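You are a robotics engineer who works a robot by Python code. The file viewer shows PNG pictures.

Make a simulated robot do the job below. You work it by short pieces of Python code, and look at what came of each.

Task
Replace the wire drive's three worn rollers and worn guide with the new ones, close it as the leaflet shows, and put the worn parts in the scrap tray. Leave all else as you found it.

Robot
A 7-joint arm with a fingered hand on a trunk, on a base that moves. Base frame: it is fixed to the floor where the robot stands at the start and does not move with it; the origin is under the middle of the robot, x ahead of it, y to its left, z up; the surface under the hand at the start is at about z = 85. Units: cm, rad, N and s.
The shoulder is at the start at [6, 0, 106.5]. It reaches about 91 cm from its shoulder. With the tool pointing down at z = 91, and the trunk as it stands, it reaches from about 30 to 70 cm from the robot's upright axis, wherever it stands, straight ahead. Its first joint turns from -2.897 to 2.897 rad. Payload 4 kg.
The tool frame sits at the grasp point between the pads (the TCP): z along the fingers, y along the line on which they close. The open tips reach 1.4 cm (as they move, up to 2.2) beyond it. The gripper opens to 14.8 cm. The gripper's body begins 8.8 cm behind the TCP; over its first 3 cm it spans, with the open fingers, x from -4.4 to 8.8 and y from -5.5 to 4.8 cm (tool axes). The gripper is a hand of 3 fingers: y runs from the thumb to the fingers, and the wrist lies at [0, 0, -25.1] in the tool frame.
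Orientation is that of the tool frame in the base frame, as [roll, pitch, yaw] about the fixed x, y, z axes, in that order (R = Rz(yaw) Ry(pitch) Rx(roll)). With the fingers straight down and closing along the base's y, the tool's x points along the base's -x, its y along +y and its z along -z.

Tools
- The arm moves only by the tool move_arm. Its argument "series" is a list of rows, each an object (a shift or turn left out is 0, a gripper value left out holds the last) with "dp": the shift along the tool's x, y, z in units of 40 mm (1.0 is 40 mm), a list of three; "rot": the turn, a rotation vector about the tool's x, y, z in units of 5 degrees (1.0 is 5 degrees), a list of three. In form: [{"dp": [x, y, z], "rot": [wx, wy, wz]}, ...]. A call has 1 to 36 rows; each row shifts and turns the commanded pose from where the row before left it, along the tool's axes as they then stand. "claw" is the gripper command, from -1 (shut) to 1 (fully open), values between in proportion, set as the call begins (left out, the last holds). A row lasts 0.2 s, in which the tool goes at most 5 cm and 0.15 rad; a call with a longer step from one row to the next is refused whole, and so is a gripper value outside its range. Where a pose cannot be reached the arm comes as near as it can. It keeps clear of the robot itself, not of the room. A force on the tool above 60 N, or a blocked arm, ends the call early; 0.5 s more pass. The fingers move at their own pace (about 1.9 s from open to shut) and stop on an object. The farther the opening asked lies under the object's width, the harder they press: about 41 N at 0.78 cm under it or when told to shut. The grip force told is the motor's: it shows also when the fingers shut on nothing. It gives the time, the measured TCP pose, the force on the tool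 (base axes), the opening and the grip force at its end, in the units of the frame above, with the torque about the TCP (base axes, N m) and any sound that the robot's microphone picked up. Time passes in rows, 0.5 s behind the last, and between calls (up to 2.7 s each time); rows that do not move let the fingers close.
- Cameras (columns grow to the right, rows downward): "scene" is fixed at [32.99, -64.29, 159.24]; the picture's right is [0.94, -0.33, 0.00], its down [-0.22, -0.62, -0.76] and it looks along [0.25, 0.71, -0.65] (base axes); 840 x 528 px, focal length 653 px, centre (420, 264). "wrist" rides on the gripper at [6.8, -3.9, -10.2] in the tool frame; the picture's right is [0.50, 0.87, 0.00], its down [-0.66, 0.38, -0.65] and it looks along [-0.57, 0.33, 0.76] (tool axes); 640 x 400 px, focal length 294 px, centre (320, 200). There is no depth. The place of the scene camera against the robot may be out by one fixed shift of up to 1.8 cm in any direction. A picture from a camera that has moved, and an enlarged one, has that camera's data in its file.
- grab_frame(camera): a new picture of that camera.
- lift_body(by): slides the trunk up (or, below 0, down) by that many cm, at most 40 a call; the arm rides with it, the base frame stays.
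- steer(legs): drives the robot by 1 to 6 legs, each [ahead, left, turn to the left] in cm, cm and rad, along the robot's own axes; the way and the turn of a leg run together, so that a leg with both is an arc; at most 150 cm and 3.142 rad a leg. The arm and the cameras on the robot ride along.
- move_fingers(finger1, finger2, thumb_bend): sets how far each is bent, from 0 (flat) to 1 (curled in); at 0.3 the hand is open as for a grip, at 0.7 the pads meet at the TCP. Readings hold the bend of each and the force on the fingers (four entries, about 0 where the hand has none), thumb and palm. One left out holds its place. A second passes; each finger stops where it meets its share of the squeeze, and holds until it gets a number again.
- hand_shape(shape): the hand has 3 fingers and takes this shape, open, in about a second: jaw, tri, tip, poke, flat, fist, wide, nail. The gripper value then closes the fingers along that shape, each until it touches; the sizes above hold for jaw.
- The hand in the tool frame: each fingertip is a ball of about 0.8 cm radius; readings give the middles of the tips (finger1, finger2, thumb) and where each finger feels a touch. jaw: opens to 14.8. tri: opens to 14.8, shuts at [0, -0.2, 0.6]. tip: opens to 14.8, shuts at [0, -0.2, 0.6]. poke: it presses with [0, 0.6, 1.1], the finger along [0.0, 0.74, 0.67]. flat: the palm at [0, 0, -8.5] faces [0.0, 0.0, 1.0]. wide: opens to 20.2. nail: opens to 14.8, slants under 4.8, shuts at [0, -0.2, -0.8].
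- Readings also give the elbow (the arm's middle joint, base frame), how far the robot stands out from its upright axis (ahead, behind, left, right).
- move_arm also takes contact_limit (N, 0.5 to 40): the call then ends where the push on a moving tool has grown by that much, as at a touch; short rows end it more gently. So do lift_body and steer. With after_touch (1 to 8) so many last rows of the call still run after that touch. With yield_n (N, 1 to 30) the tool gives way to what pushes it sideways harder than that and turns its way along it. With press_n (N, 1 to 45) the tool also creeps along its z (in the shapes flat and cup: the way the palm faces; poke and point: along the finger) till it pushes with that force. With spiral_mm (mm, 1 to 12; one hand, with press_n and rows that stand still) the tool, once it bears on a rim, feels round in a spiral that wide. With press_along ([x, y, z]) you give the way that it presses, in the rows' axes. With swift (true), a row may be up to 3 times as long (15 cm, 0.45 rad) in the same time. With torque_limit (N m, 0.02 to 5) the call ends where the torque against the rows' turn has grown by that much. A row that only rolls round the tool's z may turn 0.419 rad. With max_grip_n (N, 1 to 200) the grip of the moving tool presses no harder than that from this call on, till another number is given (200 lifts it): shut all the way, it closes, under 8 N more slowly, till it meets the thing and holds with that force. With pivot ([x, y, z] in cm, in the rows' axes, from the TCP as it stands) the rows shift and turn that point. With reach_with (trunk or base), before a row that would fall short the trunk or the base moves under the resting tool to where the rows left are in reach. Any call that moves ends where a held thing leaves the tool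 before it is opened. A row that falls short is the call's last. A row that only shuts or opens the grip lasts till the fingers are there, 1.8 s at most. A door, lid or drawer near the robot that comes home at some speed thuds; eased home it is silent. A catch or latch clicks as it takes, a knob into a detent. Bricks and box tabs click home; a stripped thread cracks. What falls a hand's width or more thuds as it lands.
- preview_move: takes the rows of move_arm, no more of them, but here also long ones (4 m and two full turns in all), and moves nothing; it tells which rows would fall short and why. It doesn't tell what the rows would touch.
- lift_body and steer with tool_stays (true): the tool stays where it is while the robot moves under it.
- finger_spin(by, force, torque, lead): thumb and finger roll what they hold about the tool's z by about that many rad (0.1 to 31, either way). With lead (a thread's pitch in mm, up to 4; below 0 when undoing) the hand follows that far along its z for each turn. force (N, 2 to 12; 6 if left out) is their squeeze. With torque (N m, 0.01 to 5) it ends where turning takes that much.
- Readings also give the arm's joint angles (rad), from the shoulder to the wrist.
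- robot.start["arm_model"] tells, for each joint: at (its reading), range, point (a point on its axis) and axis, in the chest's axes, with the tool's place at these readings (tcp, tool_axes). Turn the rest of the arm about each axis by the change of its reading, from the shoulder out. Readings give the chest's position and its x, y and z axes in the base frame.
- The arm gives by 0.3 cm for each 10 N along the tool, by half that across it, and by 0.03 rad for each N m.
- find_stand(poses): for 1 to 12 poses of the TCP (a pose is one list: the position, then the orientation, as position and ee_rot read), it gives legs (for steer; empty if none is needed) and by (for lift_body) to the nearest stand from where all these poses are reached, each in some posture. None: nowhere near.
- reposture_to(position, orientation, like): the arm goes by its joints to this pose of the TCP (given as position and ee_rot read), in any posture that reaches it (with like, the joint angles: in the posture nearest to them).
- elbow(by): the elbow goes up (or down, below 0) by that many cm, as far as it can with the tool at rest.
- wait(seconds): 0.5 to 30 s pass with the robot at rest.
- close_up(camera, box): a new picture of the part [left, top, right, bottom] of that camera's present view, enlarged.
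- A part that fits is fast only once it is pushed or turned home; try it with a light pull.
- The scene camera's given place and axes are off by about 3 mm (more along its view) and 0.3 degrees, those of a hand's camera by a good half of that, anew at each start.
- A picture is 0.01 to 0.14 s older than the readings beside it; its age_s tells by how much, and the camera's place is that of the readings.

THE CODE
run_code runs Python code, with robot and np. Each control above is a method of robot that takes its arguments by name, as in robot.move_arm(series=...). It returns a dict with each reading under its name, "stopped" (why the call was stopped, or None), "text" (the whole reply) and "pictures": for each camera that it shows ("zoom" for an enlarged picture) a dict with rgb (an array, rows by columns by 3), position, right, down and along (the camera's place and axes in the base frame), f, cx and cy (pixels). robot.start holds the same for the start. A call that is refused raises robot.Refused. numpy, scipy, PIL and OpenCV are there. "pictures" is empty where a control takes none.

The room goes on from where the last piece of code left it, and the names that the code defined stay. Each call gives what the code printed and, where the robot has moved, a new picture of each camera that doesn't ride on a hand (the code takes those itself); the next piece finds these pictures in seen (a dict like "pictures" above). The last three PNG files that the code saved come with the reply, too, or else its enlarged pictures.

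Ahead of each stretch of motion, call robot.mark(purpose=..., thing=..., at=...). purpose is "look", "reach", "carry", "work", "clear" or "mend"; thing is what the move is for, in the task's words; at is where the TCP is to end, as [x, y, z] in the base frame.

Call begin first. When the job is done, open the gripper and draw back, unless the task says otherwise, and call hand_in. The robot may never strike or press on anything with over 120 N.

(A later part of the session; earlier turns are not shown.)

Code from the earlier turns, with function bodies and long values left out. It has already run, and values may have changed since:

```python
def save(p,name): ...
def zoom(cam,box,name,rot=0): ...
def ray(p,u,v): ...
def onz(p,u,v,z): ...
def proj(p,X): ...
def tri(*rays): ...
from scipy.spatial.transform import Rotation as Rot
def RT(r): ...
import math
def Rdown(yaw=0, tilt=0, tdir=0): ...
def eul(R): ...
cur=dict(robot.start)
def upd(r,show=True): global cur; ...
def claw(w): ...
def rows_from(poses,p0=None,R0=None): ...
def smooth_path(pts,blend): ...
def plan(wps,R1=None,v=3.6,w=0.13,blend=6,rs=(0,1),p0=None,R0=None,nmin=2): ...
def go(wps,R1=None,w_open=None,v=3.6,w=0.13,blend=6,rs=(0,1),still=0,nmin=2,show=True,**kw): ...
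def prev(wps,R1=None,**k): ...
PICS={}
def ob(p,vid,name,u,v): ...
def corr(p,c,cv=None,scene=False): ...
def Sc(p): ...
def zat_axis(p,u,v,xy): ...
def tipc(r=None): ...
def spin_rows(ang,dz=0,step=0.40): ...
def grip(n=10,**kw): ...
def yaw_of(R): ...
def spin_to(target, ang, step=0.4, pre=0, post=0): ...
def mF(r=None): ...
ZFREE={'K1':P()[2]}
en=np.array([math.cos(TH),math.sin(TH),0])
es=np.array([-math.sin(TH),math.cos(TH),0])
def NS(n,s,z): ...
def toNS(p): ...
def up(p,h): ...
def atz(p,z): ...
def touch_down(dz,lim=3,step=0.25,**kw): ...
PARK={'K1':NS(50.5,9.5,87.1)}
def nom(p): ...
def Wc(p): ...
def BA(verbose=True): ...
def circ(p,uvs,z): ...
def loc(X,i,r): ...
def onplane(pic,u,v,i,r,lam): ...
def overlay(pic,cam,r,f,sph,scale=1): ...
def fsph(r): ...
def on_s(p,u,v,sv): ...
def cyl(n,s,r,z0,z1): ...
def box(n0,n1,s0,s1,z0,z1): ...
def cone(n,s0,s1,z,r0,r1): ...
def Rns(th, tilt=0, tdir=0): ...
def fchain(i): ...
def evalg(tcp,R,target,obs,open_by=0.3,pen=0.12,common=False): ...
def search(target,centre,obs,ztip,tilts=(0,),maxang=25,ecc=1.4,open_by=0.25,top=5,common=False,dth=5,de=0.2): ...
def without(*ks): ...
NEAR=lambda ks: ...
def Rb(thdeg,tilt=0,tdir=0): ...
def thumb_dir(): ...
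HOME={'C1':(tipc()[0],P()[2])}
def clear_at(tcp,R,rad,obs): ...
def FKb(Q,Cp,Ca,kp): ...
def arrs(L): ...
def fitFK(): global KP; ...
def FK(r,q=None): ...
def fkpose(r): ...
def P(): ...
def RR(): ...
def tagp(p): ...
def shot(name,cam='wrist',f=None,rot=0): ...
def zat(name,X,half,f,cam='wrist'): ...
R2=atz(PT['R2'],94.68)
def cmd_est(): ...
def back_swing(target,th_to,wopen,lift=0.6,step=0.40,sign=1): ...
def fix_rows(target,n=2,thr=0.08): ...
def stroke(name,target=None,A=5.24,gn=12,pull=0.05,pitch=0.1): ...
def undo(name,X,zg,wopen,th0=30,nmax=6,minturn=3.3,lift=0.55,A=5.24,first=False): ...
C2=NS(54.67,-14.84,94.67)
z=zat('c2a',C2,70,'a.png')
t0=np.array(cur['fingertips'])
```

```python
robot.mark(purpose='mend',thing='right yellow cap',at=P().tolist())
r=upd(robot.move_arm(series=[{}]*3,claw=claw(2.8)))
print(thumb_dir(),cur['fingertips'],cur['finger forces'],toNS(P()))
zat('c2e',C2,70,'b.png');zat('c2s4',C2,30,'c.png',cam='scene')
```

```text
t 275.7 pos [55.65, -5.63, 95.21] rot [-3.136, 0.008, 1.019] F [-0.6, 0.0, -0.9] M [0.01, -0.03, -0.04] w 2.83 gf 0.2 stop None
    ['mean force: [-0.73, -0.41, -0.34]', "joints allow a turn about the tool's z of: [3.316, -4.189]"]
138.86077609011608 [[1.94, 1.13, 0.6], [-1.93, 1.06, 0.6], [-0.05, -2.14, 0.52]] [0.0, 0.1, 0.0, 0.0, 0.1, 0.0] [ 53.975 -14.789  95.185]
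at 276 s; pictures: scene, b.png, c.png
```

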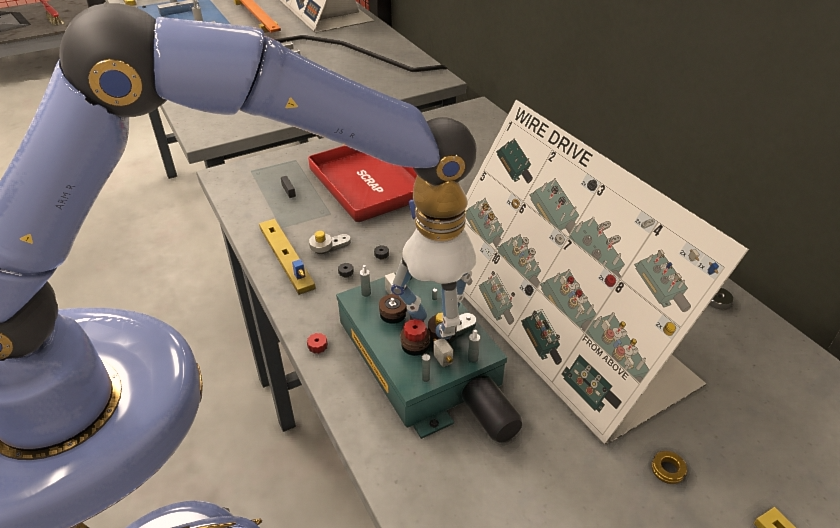

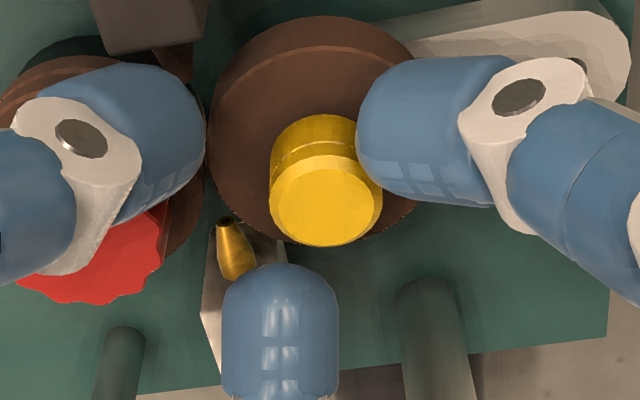

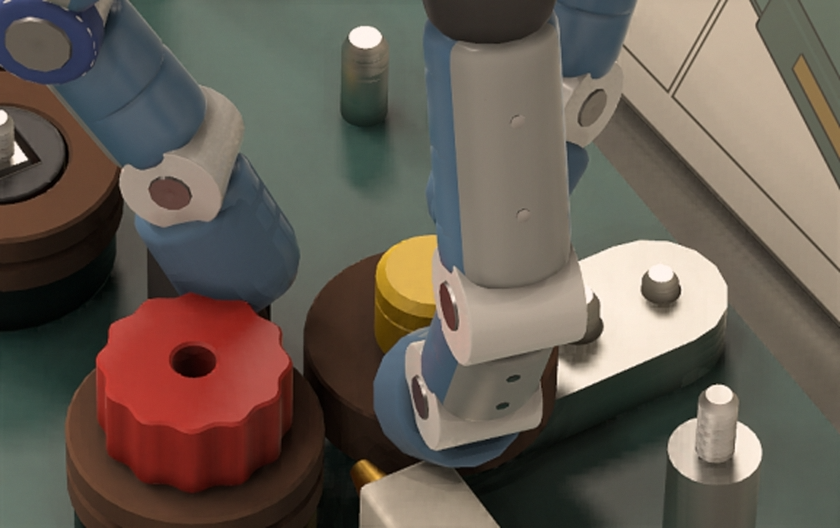

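```python
z=PICS['c2e'];print('cap',toNS(onz(Wc(z),325,207,94.67)))
C2=NS(54.67,-14.86,94.67)
robot.mark(purpose='work',thing='right yellow cap',at=atz(C2,96.3).tolist())
go([atz(C2,94.72)],Rb(135),v=0.4,contact_limit=4)
r=upd(robot.move_arm(series=fix_rows(atz(C2,94.72)),claw=-1,max_grip_n=15));print(toNS(P()),toNS(tipc()[0]),cur['finger forces'])
def arc_rows(piv,axis,ang,n,extra=np.zeros(3)):
    p0,R0=P(),RR();poses=[]
    for f in np.arange(1,n+1)/n:
        Q=Rot.from_rotvec(np.array(axis)*ang*f).as_matrix();poses.append((piv+Q@(p0-piv)+extra*f,Q@R0))
    return rows_from(poses)
r=upd(robot.move_arm(series=arc_rows(NS(58.2,-14.85,91.5),es,math.radians(6.5),5)+[{}]*2,contact_limit=10))
print(toNS(P()),toNS(tipc()[0]),cur['fingertips'],cur['finger forces'],toNS(mF()))
zat('c2f',C2,70,'b.png');zat('c2s5',C2,30,'c.png',cam='scene')
```

```text
cap [ 54.7   -14.978  94.67 ]
t 276.9 pos [57.09, -5.6, 94.86] rot [3.135, -0.002, 0.95] F [0.1, 0.1, 0.1] M [0.0, 0.02, -0.01] w 2.79 gf 0.1 stop None
    ["joints allow a turn about the tool's z of: [3.142, -4.189]"]
t 278.4 pos [56.43, -5.58, 94.85] rot [3.135, -0.002, 0.95] F [-0.2, -0.6, 0.0] M [-0.04, -0.01, -0.01] w 1.36 gf 11.6 stop None
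    ['touch: [[0.74, 0.48, 0.47], [-0.83, 0.53, 0.55], [-0.09, -0.73, 0.56]]', "joints allow a turn about the tool's z of: [3.142, -4.189]"]
[ 54.687 -14.826  94.78 ] [ 54.632 -15.01   94.241] [8.4, 10.5, 0.0, 0.0, 9.3, 0.0]
t 280.2 pos [56.81, -5.43, 95.23] rot [-3.068, 0.076, 0.955] F [-1.3, 0.1, 4.2] M [-0.01, 0.01, 0.02] w 1.41 gf 5.8 stop None
    ['mean force: [-1.38, 0.11, 4.64]', 'touch: [[0.5, 0.31, 0.81], [-1.0, 0.62, 0.93], [-0.02, -0.82, 0.9]]', "joints allow a turn about the tool's z of: [3.142, -4.189]"]
[ 55.07  -14.778  95.261] [ 54.847 -15.094  94.813] [[0.97, 0.35, 0.29], [-1.42, 0.9, 0.6], [0.02, -1.19, 0.52]] [3.7, 6.5, 0.0, 0.0, 4.8, 0.1] [-1.343  0.336  4.64 ]
at 280 s; pictures: scene, b.png, c.png
```

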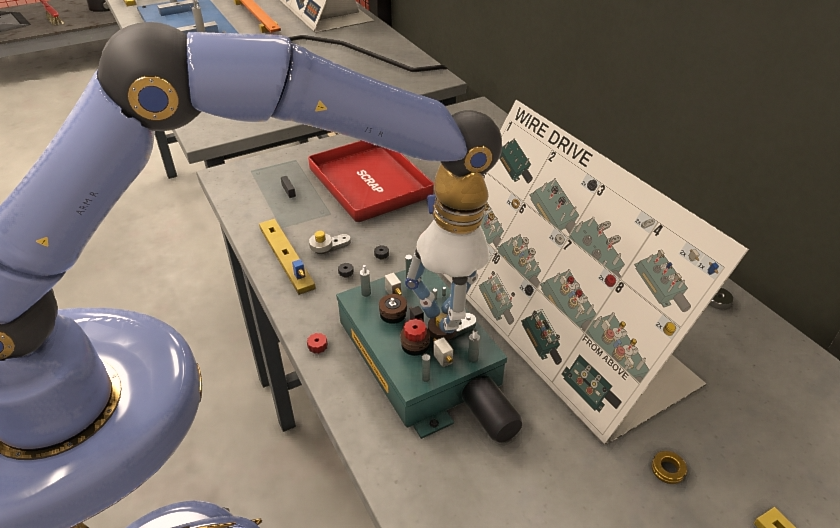

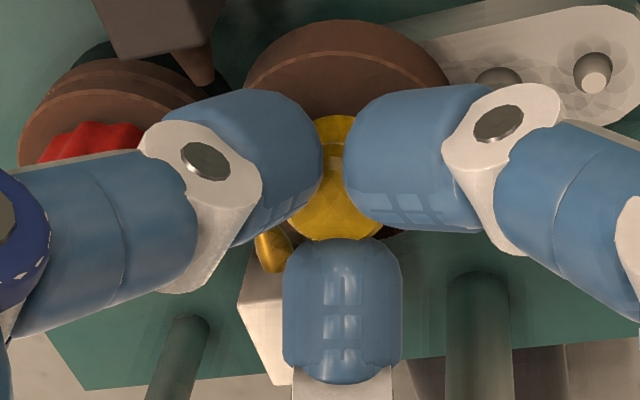

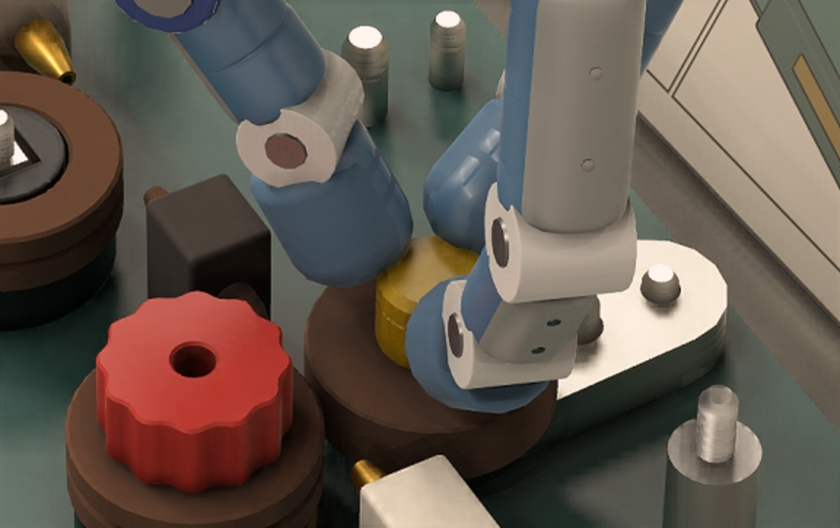

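```python
C2=NS(54.68,-14.92,94.67)
robot.mark(purpose='mend',thing='right yellow cap',at=atz(C2,94.55).tolist())
upd(robot.move_arm(series=[{}],claw=claw(2.7)),False)
go([atz(C2,94.95)],Rb(135),v=0.4,w=0.05);print(toNS(P()))
r=upd(robot.move_arm(series=fix_rows(atz(C2,94.95),1)+[{'dp':[0,0,0.1/4]}]*6,contact_limit=2));print(toNS(P()),cur.get('touch'),cur['fingertips'])
robot.mark(purpose='work',thing='right yellow cap',at=atz(C2,96.0).tolist())
r=upd(robot.move_arm(series=[{},{},{}],claw=-1,max_grip_n=24));print(toNS(P()),toNS(tipc()[0]),cur['fingertips'],cur['finger forces'])
zat('c2g',C2,70,'a.png');zat('c2s6',C2,30,'b.png',cam='scene')
```

```text
t 283.6 pos [56.52, -5.62, 94.87] rot [3.141, -0.002, 0.951] F [0.2, 0.4, 0.4] M [0.01, 0.03, -0.03] w 2.71 gf 0.0 stop None
    ["joints allow a turn about the tool's z of: [3.142, -4.189]"]
[ 54.773 -14.879  94.838]
t 285.2 pos [56.35, -5.63, 94.61] rot [-3.14, -0.002, 0.951] F [0.7, 0.0, 1.3] M [-0.03, 0.05, 0.01] w 2.74 gf 0.0 stop stopped in row 6: the force on the tool changed by as much as was asked; the commanded pose now lies on the row's line, as far along as the tool got
    ['touch: [-, [-1.75, 1.13, 1.49], -]', "joints allow a turn about the tool's z of: [3.142, -4.189]", "stopped in row 6: the force on the tool changed by as much as was asked; the commanded pose now lies on the row's line, as far along as the tool got"]
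[ 54.612 -14.897  94.604] [None, [-1.75, 1.13, 1.49], None] [[1.82, 0.92, 0.6], [-1.9, 1.11, 0.66], [0.01, -2.14, 0.66]]
t 287.0 pos [56.3, -5.65, 94.58] rot [-3.14, -0.002, 0.951] F [-0.8, -0.6, -0.3] M [-0.03, 0.02, -0.01] w 1.47 gf 20.5 stop None
    ['mean force: [-1.11, -0.31, 1.47]', 'touch: [[1.05, 0.52, 0.46], [-0.65, 0.48, 0.52], [0.13, -0.89, 0.55]]', "joints allow a turn about the tool's z of: [3.142, -4.189]"]
[ 54.546 -14.907  94.56 ] [ 54.769 -14.925  94.054] [[1.32, 0.84, 0.51], [-1.15, 0.57, 0.48], [-0.04, -1.17, 0.53]] [20.7, 17.0, 0.0, 0.0, 18.6, 0.0]
at 287 s; pictures: scene, a.png, b.png
```

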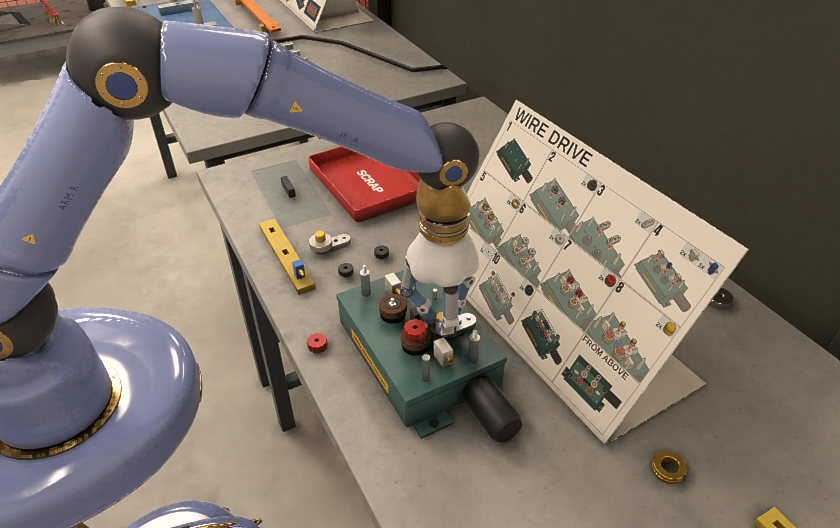

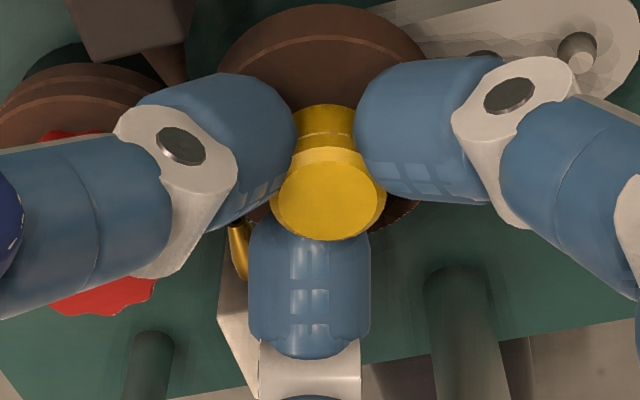

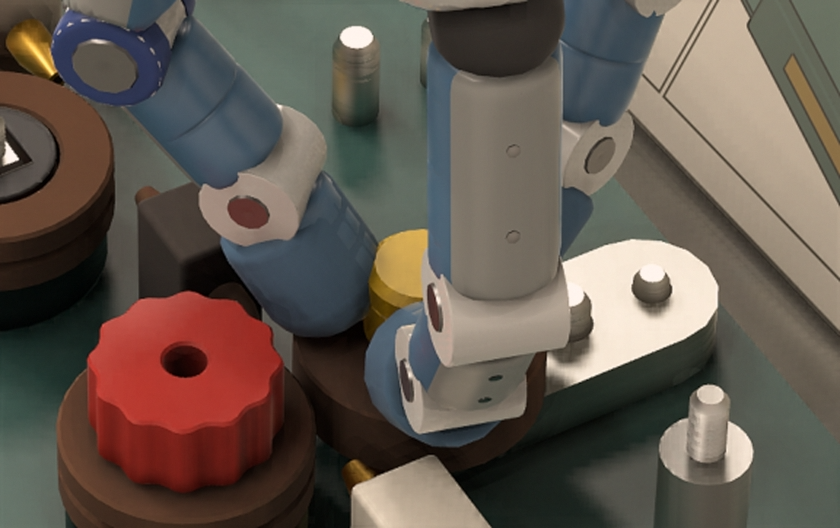

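```python
def step(d,n=2,still=2,**kw):
    r=upd(robot.move_arm(series=[{'dp':(RR().T@np.array(d)/4/n).tolist()}]*n+[{}]*still,**kw),False)
    print('P',toNS(P()),'c',toNS(tipc()[0]),'F',toNS(mF()),'M',toNS(np.array(cur['moment'])),'w',cur['gripper_width'],'ff',[cur['finger forces'][i] for i in(0,1,4)],'tips',cur['fingertips'],'tz',[t and t[2] for t in cur.get('touch',[])],r['stopped'])
    return r
step(NS(0.4,0,0.3),3,contact_limit=14)
zat('c2s7',C2,30,'a.png',cam='scene');zat('c2h',C2,70,'b.png')
```

```text
P [ 54.66  -14.917  94.872] c [ 54.837 -14.921  94.348] F [-6.857  0.651 -0.01 ] M [0.033 0.136 0.04 ] w 1.48 ff [20.9, 20.7, 26.0] tips [[1.31, 0.69, 0.54], [-1.11, 0.58, 0.5], [-0.04, -1.17, 0.53]] tz [0.52, 0.49, 0.61] None
at 288 s; pictures: scene, a.png, b.png
```

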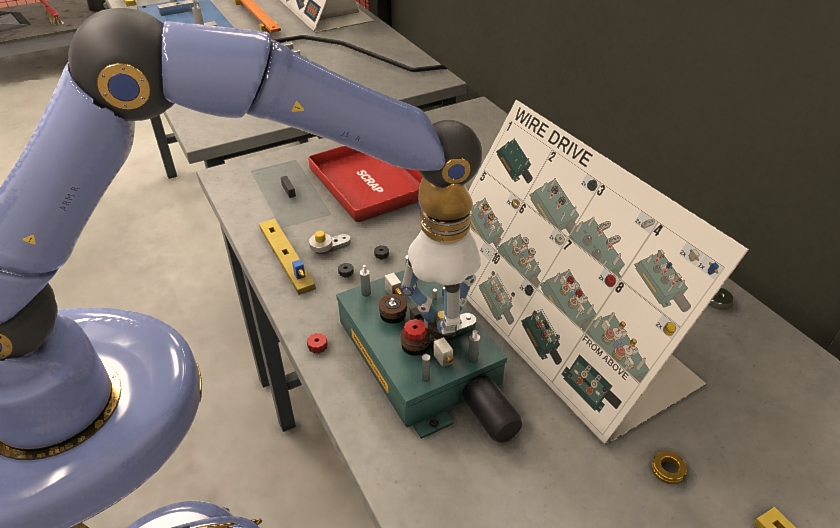

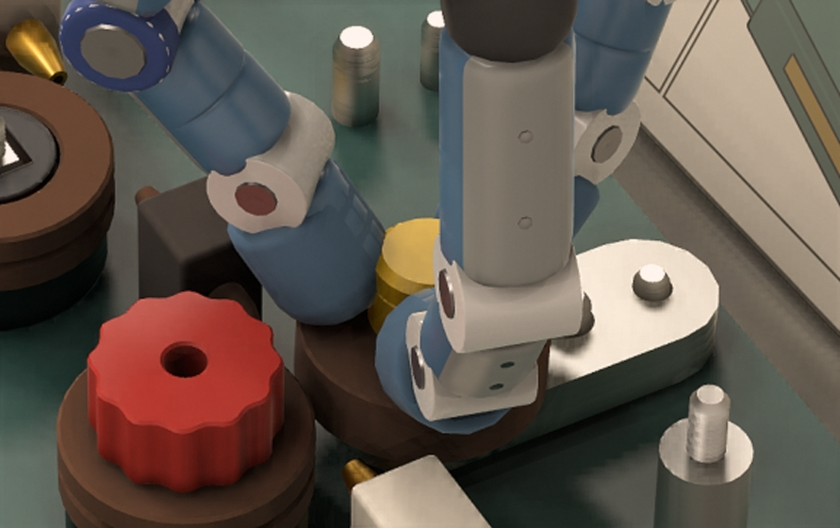

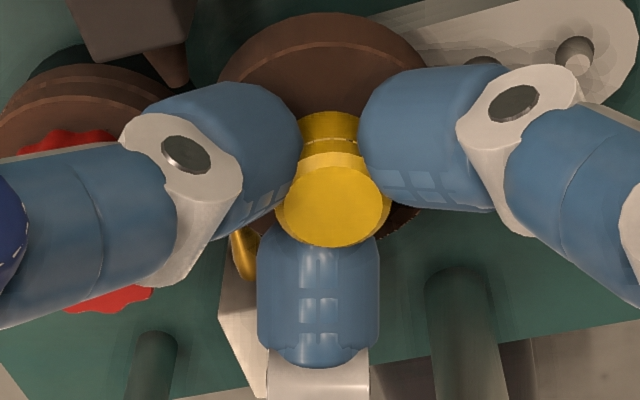

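```python
step(NS(0.08,0,0.4),4,contact_limit=16)
zat('c2s8',C2,30,'a.png',cam='scene');zat('c2i',C2,70,'b.png')
```

```text
P [ 54.812 -15.026  95.305] c [ 55.001 -14.986  94.841] F [-6.655  0.343 -2.28 ] M [0.007 0.1   0.03 ] w 1.5 ff [21.3, 20.4, 23.2] tips [[1.25, 0.81, 0.48], [-1.05, 0.56, 0.38], [-0.04, -1.17, 0.53]] tz [0.42, 0.44, 0.49] None
at 290 s; pictures: scene, a.png, b.png
```

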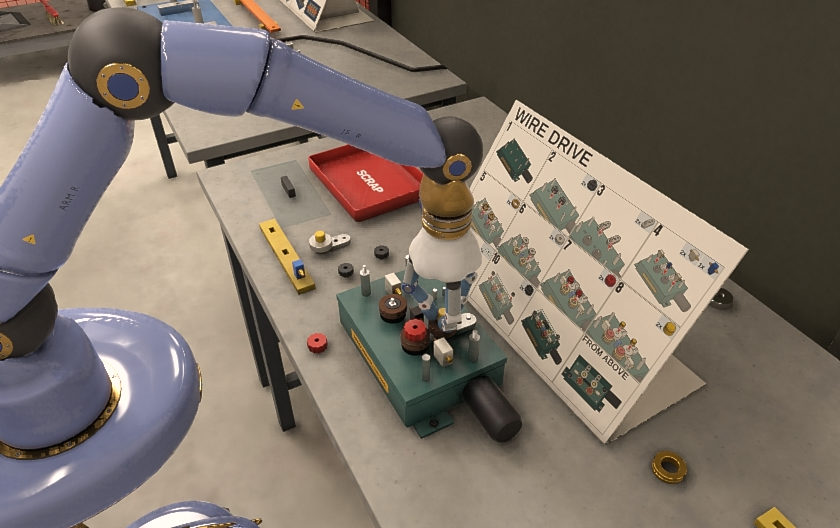

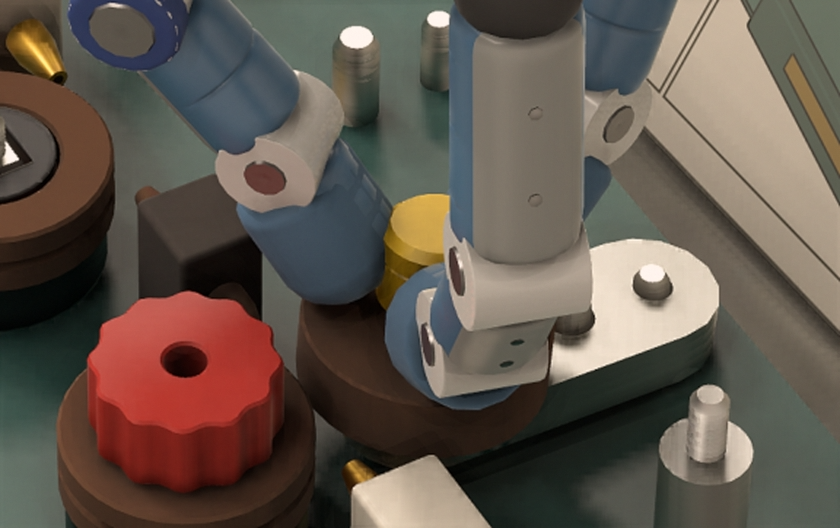

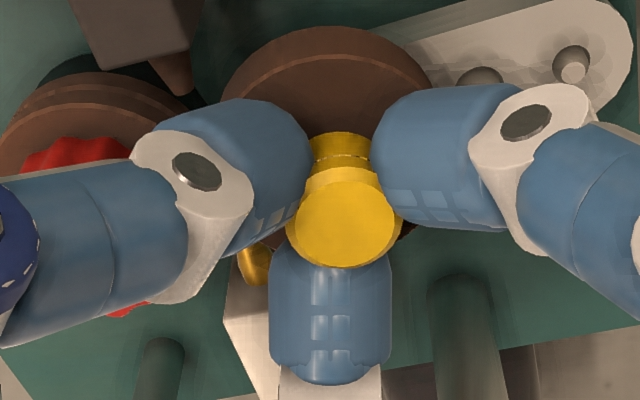

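```python
r=upd(robot.move_arm(series=arc_rows(tipc()[0],es,math.radians(9),4,NS(0.2,0,0.35))+[{}]*2,contact_limit=16),False)
print('P',toNS(P()),'c',toNS(tipc()[0]),'F',toNS(mF()),'M',toNS(np.array(cur['moment'])),cur['gripper_width'],cur['finger forces'],cur['fingertips'],cur.get('touch'),r['stopped'])
zat('c2s9',C2,30,'a.png',cam='scene');zat('c2j',C2,70,'b.png')
```

```text
P [ 55.297 -14.983  95.778] c [ 55.387 -15.145  95.4  ] F [-0.211 -0.168 -0.17 ] M [-0.016  0.023  0.   ] 1.45 [20.8, 20.3, 0.0, 0.0, 19.0, 0.0] [[0.79, 1.18, 0.35], [-1.26, 0.16, 0.4], [0.06, -1.03, 0.33]] [[0.55, 0.86, 0.4], [-0.87, 0.24, 0.45], [-0.11, -0.67, 0.37]] None
at 291 s; pictures: scene, a.png, b.png
```

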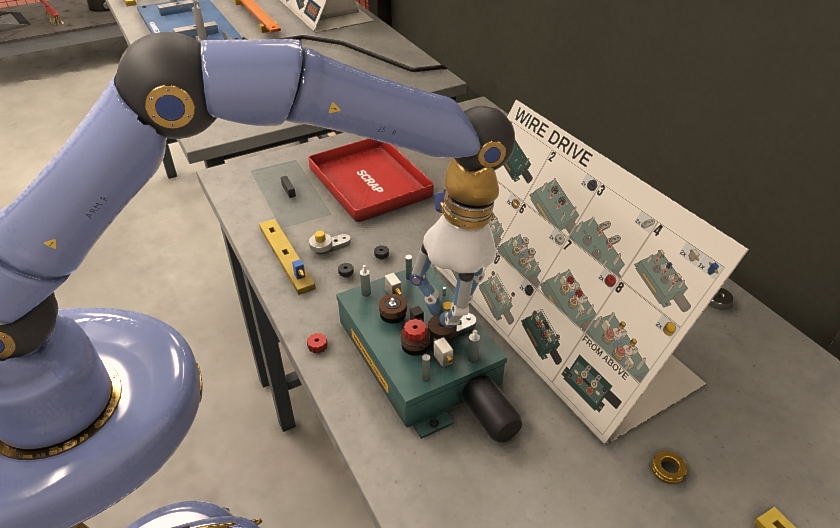

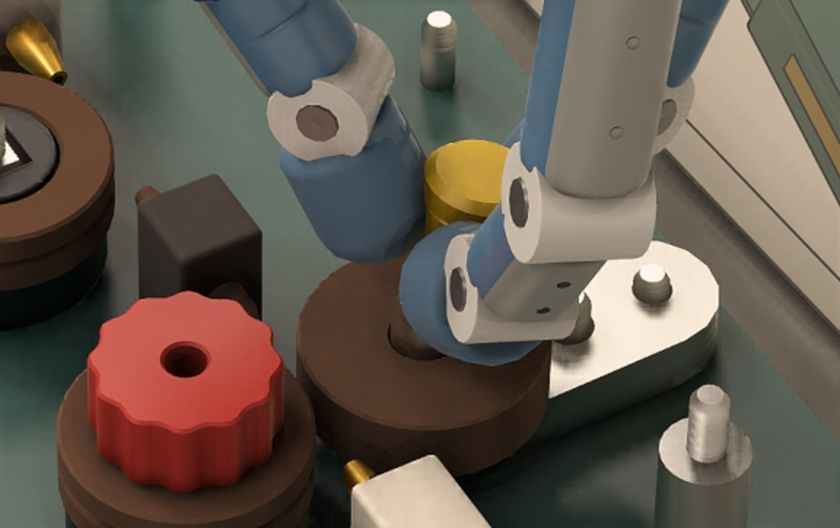

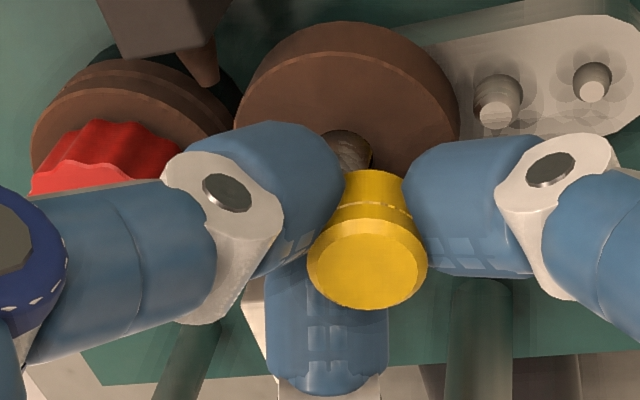

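```python
PARK['C2']=NS(40.3,-17.5,86.7)
robot.mark(purpose='carry',thing='right yellow cap',at=PARK['C2'].tolist())
go([up(P(),2.5)+en*0.2,NS(53,-15,100.5),atz(PARK['C2'],100),atz(PARK['C2'],88.2)],Rb(180),blend=3.5,rs=(0.05,0.65),v=3,max_grip_n=9)
print(toNS(P()),toNS(tipc()[0]),cur['fingertips'],cur['finger forces'])
zat('c2k',up(P(),-0.3),50,'b.png');zat('c2ks',up(P(),-0.3),22,'a.png',cam='scene');zat('ax2',C2,30,'c.png',cam='scene')
```

```text
t 294.4 pos [42.68, -10.46, 88.14] rot [-3.14, 0.001, 1.739] F [0.6, -0.2, 0.6] M [-0.01, -0.02, 0.02] w 1.03 gf 6.1 stop None
    ['touch: [[0.37, 1.21, 0.28], [-0.64, -0.15, 0.17], [0.05, -0.17, 0.41]]', "joints allow a turn about the tool's z of: [4.363, -3.491]"]
[ 40.33  -17.422  88.198] [ 40.567 -17.27   87.868] [[0.5, 1.37, 0.31], [-0.82, -0.44, 0.24], [0.02, -0.94, 0.44]] [6.0, 4.8, 0.1, 0.1, 1.7, 0.0]
at 294 s; pictures: scene, b.png, a.png, c.png
```

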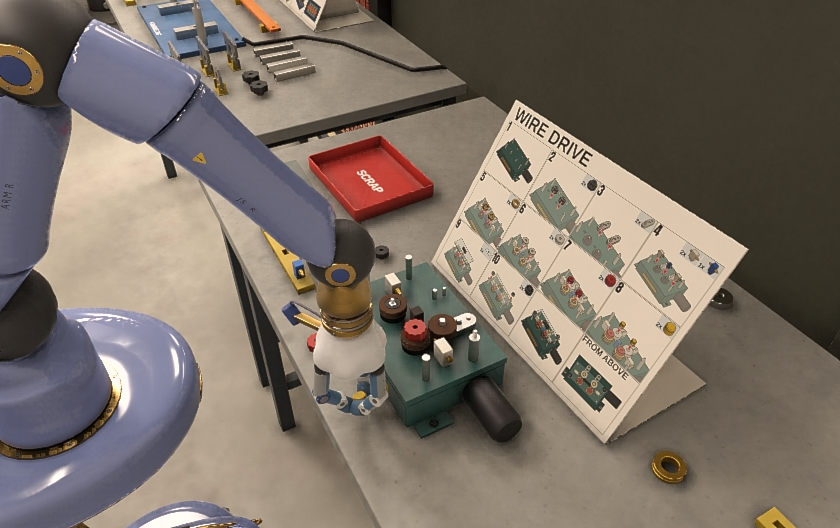

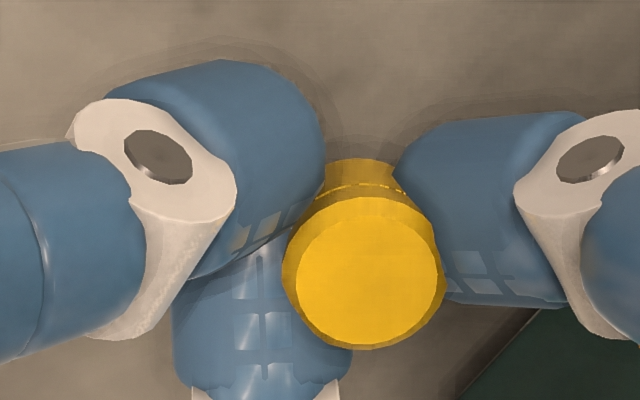

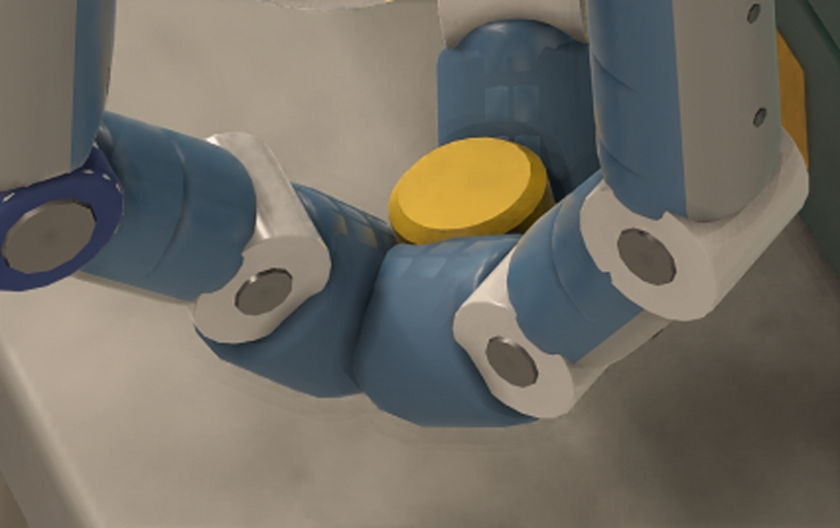

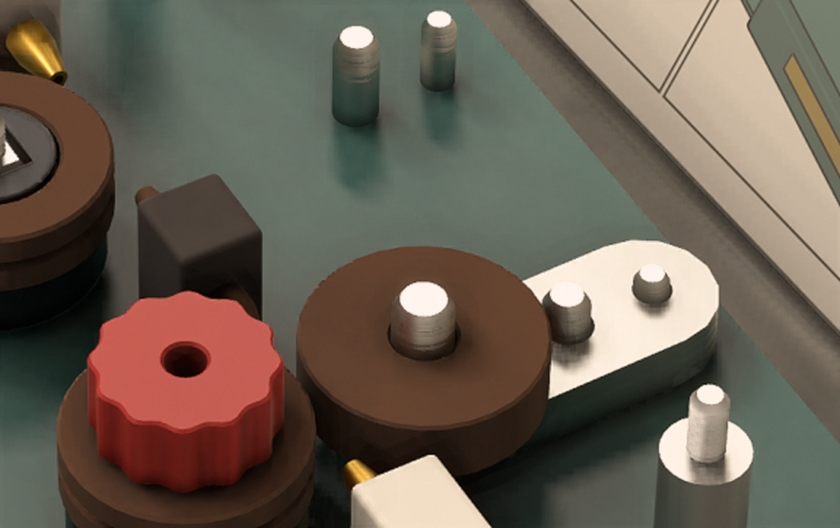

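```python
touch_down(2.4,2)
print(toNS(P()),cur['fingertips'],cur.get('touch'))
robot.mark(purpose='clear',thing='right yellow cap',at=up(P(),6).tolist())
upd(robot.move_arm(series=[{},{}],claw=claw(2.5)))
zat('c2l',up(P(),-0.3),50,'b.png');zat('c2ls',up(P(),-0.3),22,'a.png',cam='scene')
```

```text
t 296.8 pos [42.65, -10.58, 86.4] rot [-3.14, 0.001, 1.739] F [0.3, -0.1, 2.2] M [0.02, 0.02, 0.02] w 0.94 gf 8.0 stop stopped in row 10: the force on the tool changed by as much as was asked; the commanded pose now lies on the row's line, as far along as the tool got
    ['touch: [[0.35, 1.13, 0.29], [-0.69, -0.27, 0.21], [-0.02, -0.55, 0.75]]', "joints allow a turn about the tool's z of: [4.363, -3.491]", "stopped in row 10: the force on the tool changed by as much as was asked; the commanded pose now lies on the row's line, as far along as the tool got"]
[ 40.274 -17.506  86.375] [[0.34, 1.31, 0.35], [-0.74, -0.51, 0.16], [0.02, -0.94, 0.44]] [[0.35, 1.13, 0.29], [-0.69, -0.27, 0.21], [-0.02, -0.55, 0.75]]
t 298.5 pos [42.7, -10.64, 86.37] rot [-3.14, 0.001, 1.739] F [-1.0, -0.3, 0.1] M [0.0, 0.0, 0.0] w 2.39 gf 0.1 stop None
    ['mean force: [0.37, -0.03, 1.66]', 'touch: [[1.0, 0.65, 0.38], [-0.73, 0.49, 0.35], -]', "joints allow a turn about the tool's z of: [4.363, -3.491]"]
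at 299 s; pictures: scene, b.png, a.png
```

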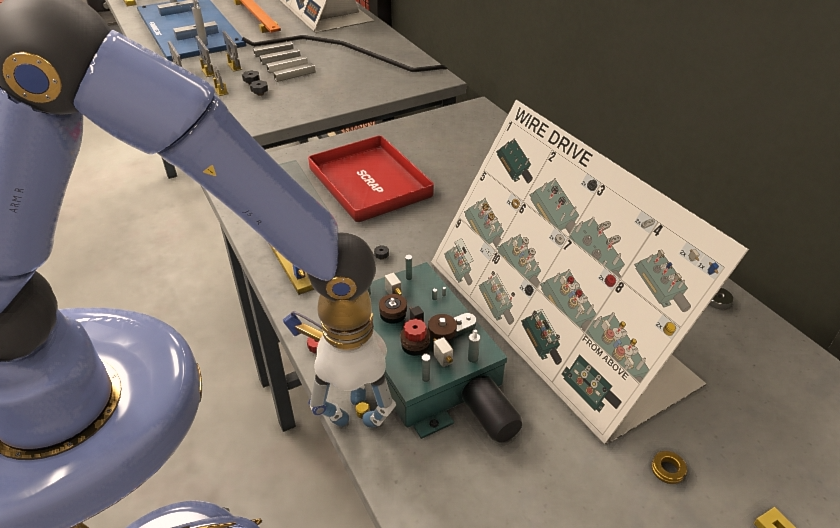

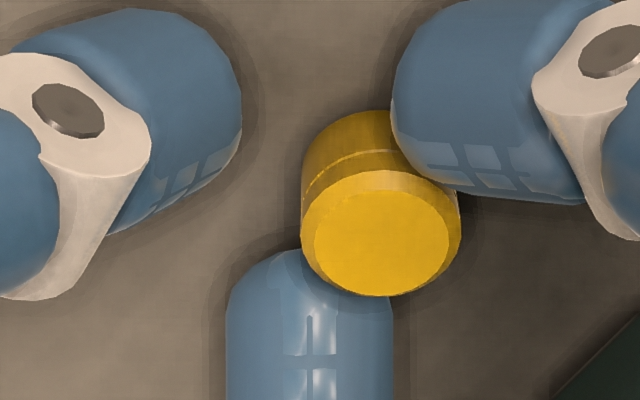

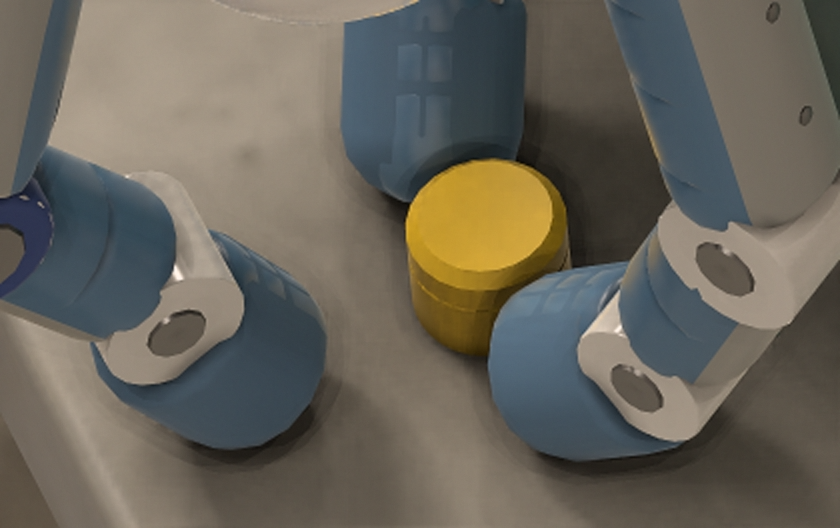

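```python
upd(robot.move_arm(series=[{},{'dp':[0,0,-0.1/4]}],claw=claw(3.9)),False)
z=zat('c2m',up(P(),-0.3),50,'b.png')
robot.mark(purpose='reach',thing='right red roller knob',at=atz(R2,94.92).tolist())
go([atz(P(),94),NS(41,-17,99.5),atz(R2,100),atz(R2,97.0)],Rb(30),w=0.145,blend=3.5,rs=(0.22,0.97),still=1)
z=zat('r2b',R2,60,'a.png');print(toNS(P()),thumb_dir(),proj(Wc(z),R2),cur['joint angles'])
zat('c2park',PARK['C2'],22,'c.png',cam='scene')
```

```text
t 306.6 pos [52.32, -6.23, 97.02] rot [3.14, -0.002, -0.877] F [0.1, 0.9, 0.1] M [0.0, 0.02, -0.01] w 4.0 gf 0.0 stop None
    ["joints allow a turn about the tool's z of: [1.571, -6.109]"]
[ 50.573 -14.797  97.   ] 30.209706383998167 [321.617 202.11 ] [-0.091, 0.44, -0.291, 1.693, 0.141, 1.03, 2.203]
at 307 s; pictures: scene, b.png, a.png, c.png
```

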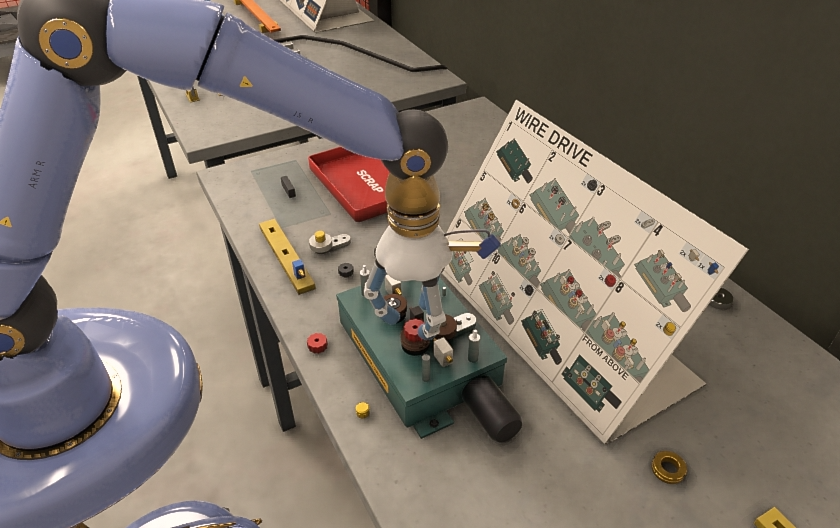

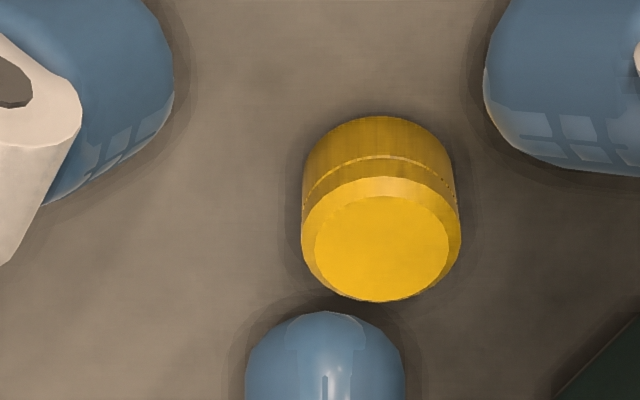

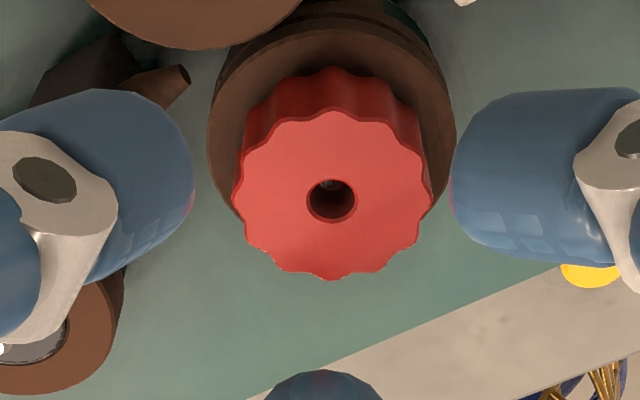

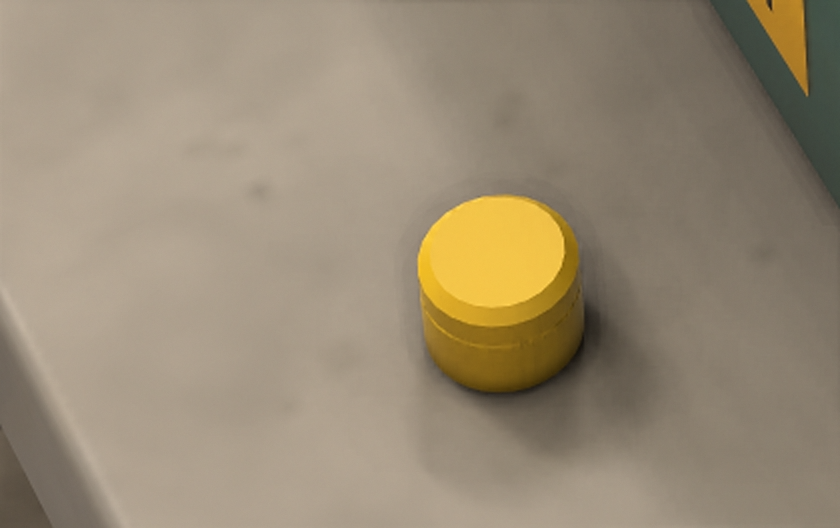

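```python
X=onz(Wc(PICS['r2b']),331.5,201.5,94.68);print(toNS(X),toNS(PICS['r2b']['tcp']))
X,e=tri(ray(Wc(PICS['c2m']),381,242),ray(Sc(PICS['c2park']),497,252));print('cap top',toNS(X),e);PARK['C2']=X.copy()
R2g=NS(50.58,-14.87,94.68)
go([atz(R2g,94.9)],Rb(30),v=0.7,contact_limit=4);print(toNS(P()))
robot.mark(purpose='work',thing='right red roller knob',at=atz(R2g,95.6).tolist())
r=stroke('R2',atz(R2g,94.88),pull=0.0,gn=14)
zat('r2s',R2,30,'c.png',cam='scene')
```

```text
[ 50.5   -14.965  94.68 ] [ 50.563 -14.801  96.994]
cap top [ 41.083 -17.508  86.436] [0.034, 0.034]
t 308.2 pos [52.16, -6.24, 94.97] rot [3.14, -0.002, -0.877] F [-0.2, -0.2, 0.3] M [-0.01, 0.0, 0.03] w 4.0 gf 0.0 stop None
    ["joints allow a turn about the tool's z of: [1.571, -6.109]"]
[ 50.441 -14.782  94.939]
R2 turns 0.83 c [ 50.561 -14.985  94.339] -> [ 50.517 -14.969  94.435] z0 94.94 rise 0.02 f0 0.90 F [0.33 1.76 0.33] M [-0.02, -0.02, 0.01] w 2.49 q7 -2.525 tz [0.5, 0.52, 0.49] None
at 313 s; pictures: scene, c.png
```

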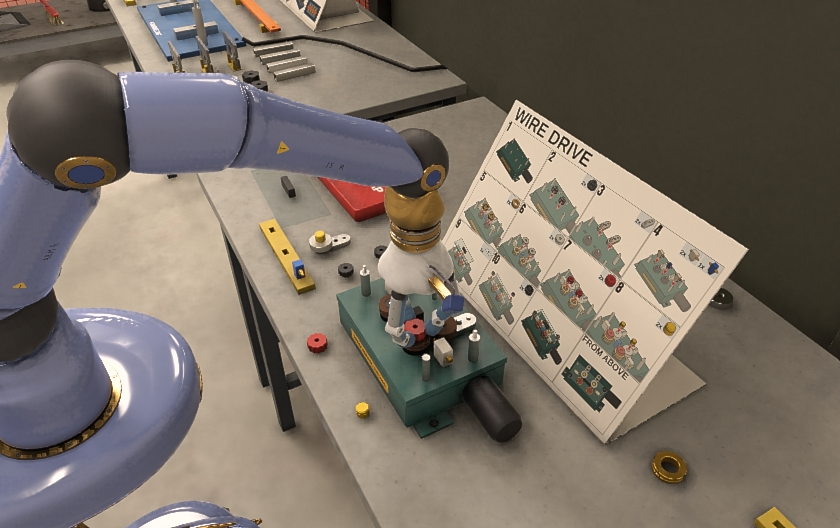

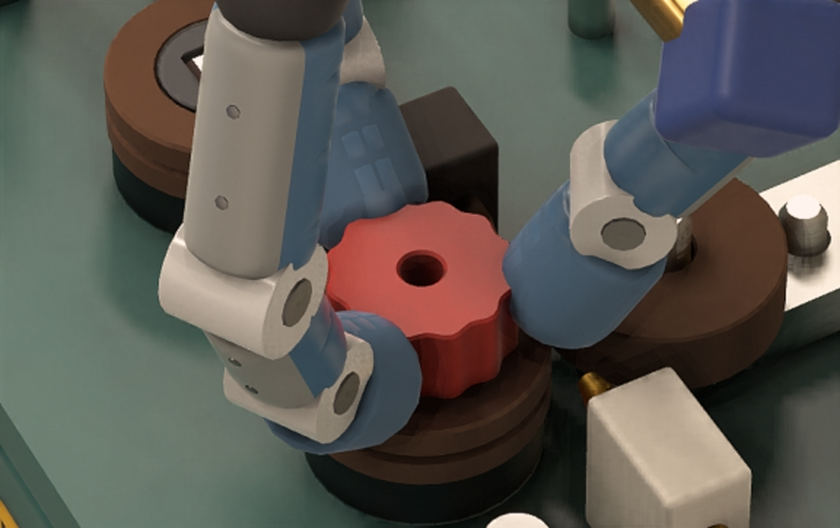

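```python
R2g=NS(50.55,-14.93,94.68)
free=undo('R2',R2g,94.88,3.9,nmax=5,minturn=3.9)
print(free)
zat('r2s2',R2,30,'c.png',cam='scene')
if free:
    ZFREE['R2']=P()[2]
    PARK['R2']=NS(40.3,-10.5,86.7)
    robot.mark(purpose='carry',thing='right red roller knob',at=PARK['R2'].tolist())
    r=go([up(P(),1.0)],v=0.5,contact_limit=4)
    if not r['stopped']:
        go([atz(P(),99.5),atz(PARK['R2'],99),atz(PARK['R2'],87.7)],Rb(180),w=0.145,blend=3.5,rs=(0.08,0.72))
        z=zat('r2p',up(P(),-0.5),90,'a.png');print(toNS(P()),thumb_dir())
        zat('hub2',NS(52.6,-11.5,93),40,'b.png',cam='scene')
        touch_down(1.8,3)
        print(toNS(P()),toNS(tipc()[0]))
```

```text
R2 turns 1.67 c [ 50.451 -15.006  94.403] -> [ 50.572 -15.03   94.48 ] z0 94.92 rise 0.11 f0 0.20 F [ 2.29 -0.88 -0.51] M [-0.03, -0.06, -0.04] w 2.48 q7 -2.513 tz [0.46, 0.57, 0.65] None
R2 turns 2.50 c [ 50.598 -14.968  94.384] -> [ 50.56  -14.861  94.489] z0 95.08 rise 0.02 f0 0.80 F [-0.87  0.12 -0.36] M [-0.01, 0.02, -0.02] w 2.34 q7 -2.512 tz [0.56, 0.64, 0.64] None
R2 turns 3.34 c [ 50.66  -14.924  94.51 ] -> [ 50.627 -14.974  94.586] z0 95.08 rise 0.07 f0 -0.10 F [ 1.51 -0.37 -1.08] M [0.0, 0.0, -0.05] w 2.24 q7 -2.498 tz [0.58, 0.62, 0.6] None
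R2 turns 4.17 c [ 50.616 -14.986  94.632] -> [ 50.577 -15.13   94.908] z0 95.18 rise 0.31 f0 0.41 F [ 0.64  0.52 -0.21] M [0.01, -0.02, 0.03] w 2.4 q7 -2.505 tz [0.61, 0.57, 0.59] None
True
t 354.5 pos [52.3, -6.42, 96.45] rot [-3.14, 0.0, -1.925] F [0.1, -0.3, 0.0] M [-0.04, -0.01, -0.01] w 2.42 gf 8.8 stop None
    ['touch: [[1.36, 0.77, 0.69], [-1.11, 0.67, 0.58], [-0.03, -1.44, 0.58]]', "joints allow a turn about the tool's z of: [6.283, -0.873]"]
t 361.1 pos [41.39, -3.55, 87.75] rot [-3.139, -0.002, 1.733] F [-0.3, -0.1, -0.7] M [0.01, -0.01, 0.04] w 2.5 gf 8.9 stop None
    ['touch: [[1.16, 0.67, 0.56], [-1.21, 0.77, 0.58], [-0.04, -1.33, 0.51]]', "joints allow a turn about the tool's z of: [4.363, -3.665]"]
[ 40.257 -10.34   87.733] 179.81876368236843
t 363.1 pos [41.25, -3.65, 86.71] rot [-3.139, -0.002, 1.733] F [0.0, -0.4, 1.1] M [0.0, 0.03, 0.0] w 2.48 gf 10.0 stop stopped in row 7: the force on the tool changed by as much as was asked; the commanded pose now lies on the row's line, as far along as the tool got
    ['touch: [[1.21, 0.7, 0.48], [-1.24, 0.59, 0.58], [-0.01, -1.4, 0.59]]', "joints allow a turn about the tool's z of: [4.363, -3.665]", "stopped in row 7: the force on the tool changed by as much as was asked; the commanded pose now lies on the row's line, as far along as the tool got"]
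[ 40.161 -10.384  86.654] [ 40.09  -10.327  86.091]
at 363 s; pictures: scene, c.png, a.png, b.png
```

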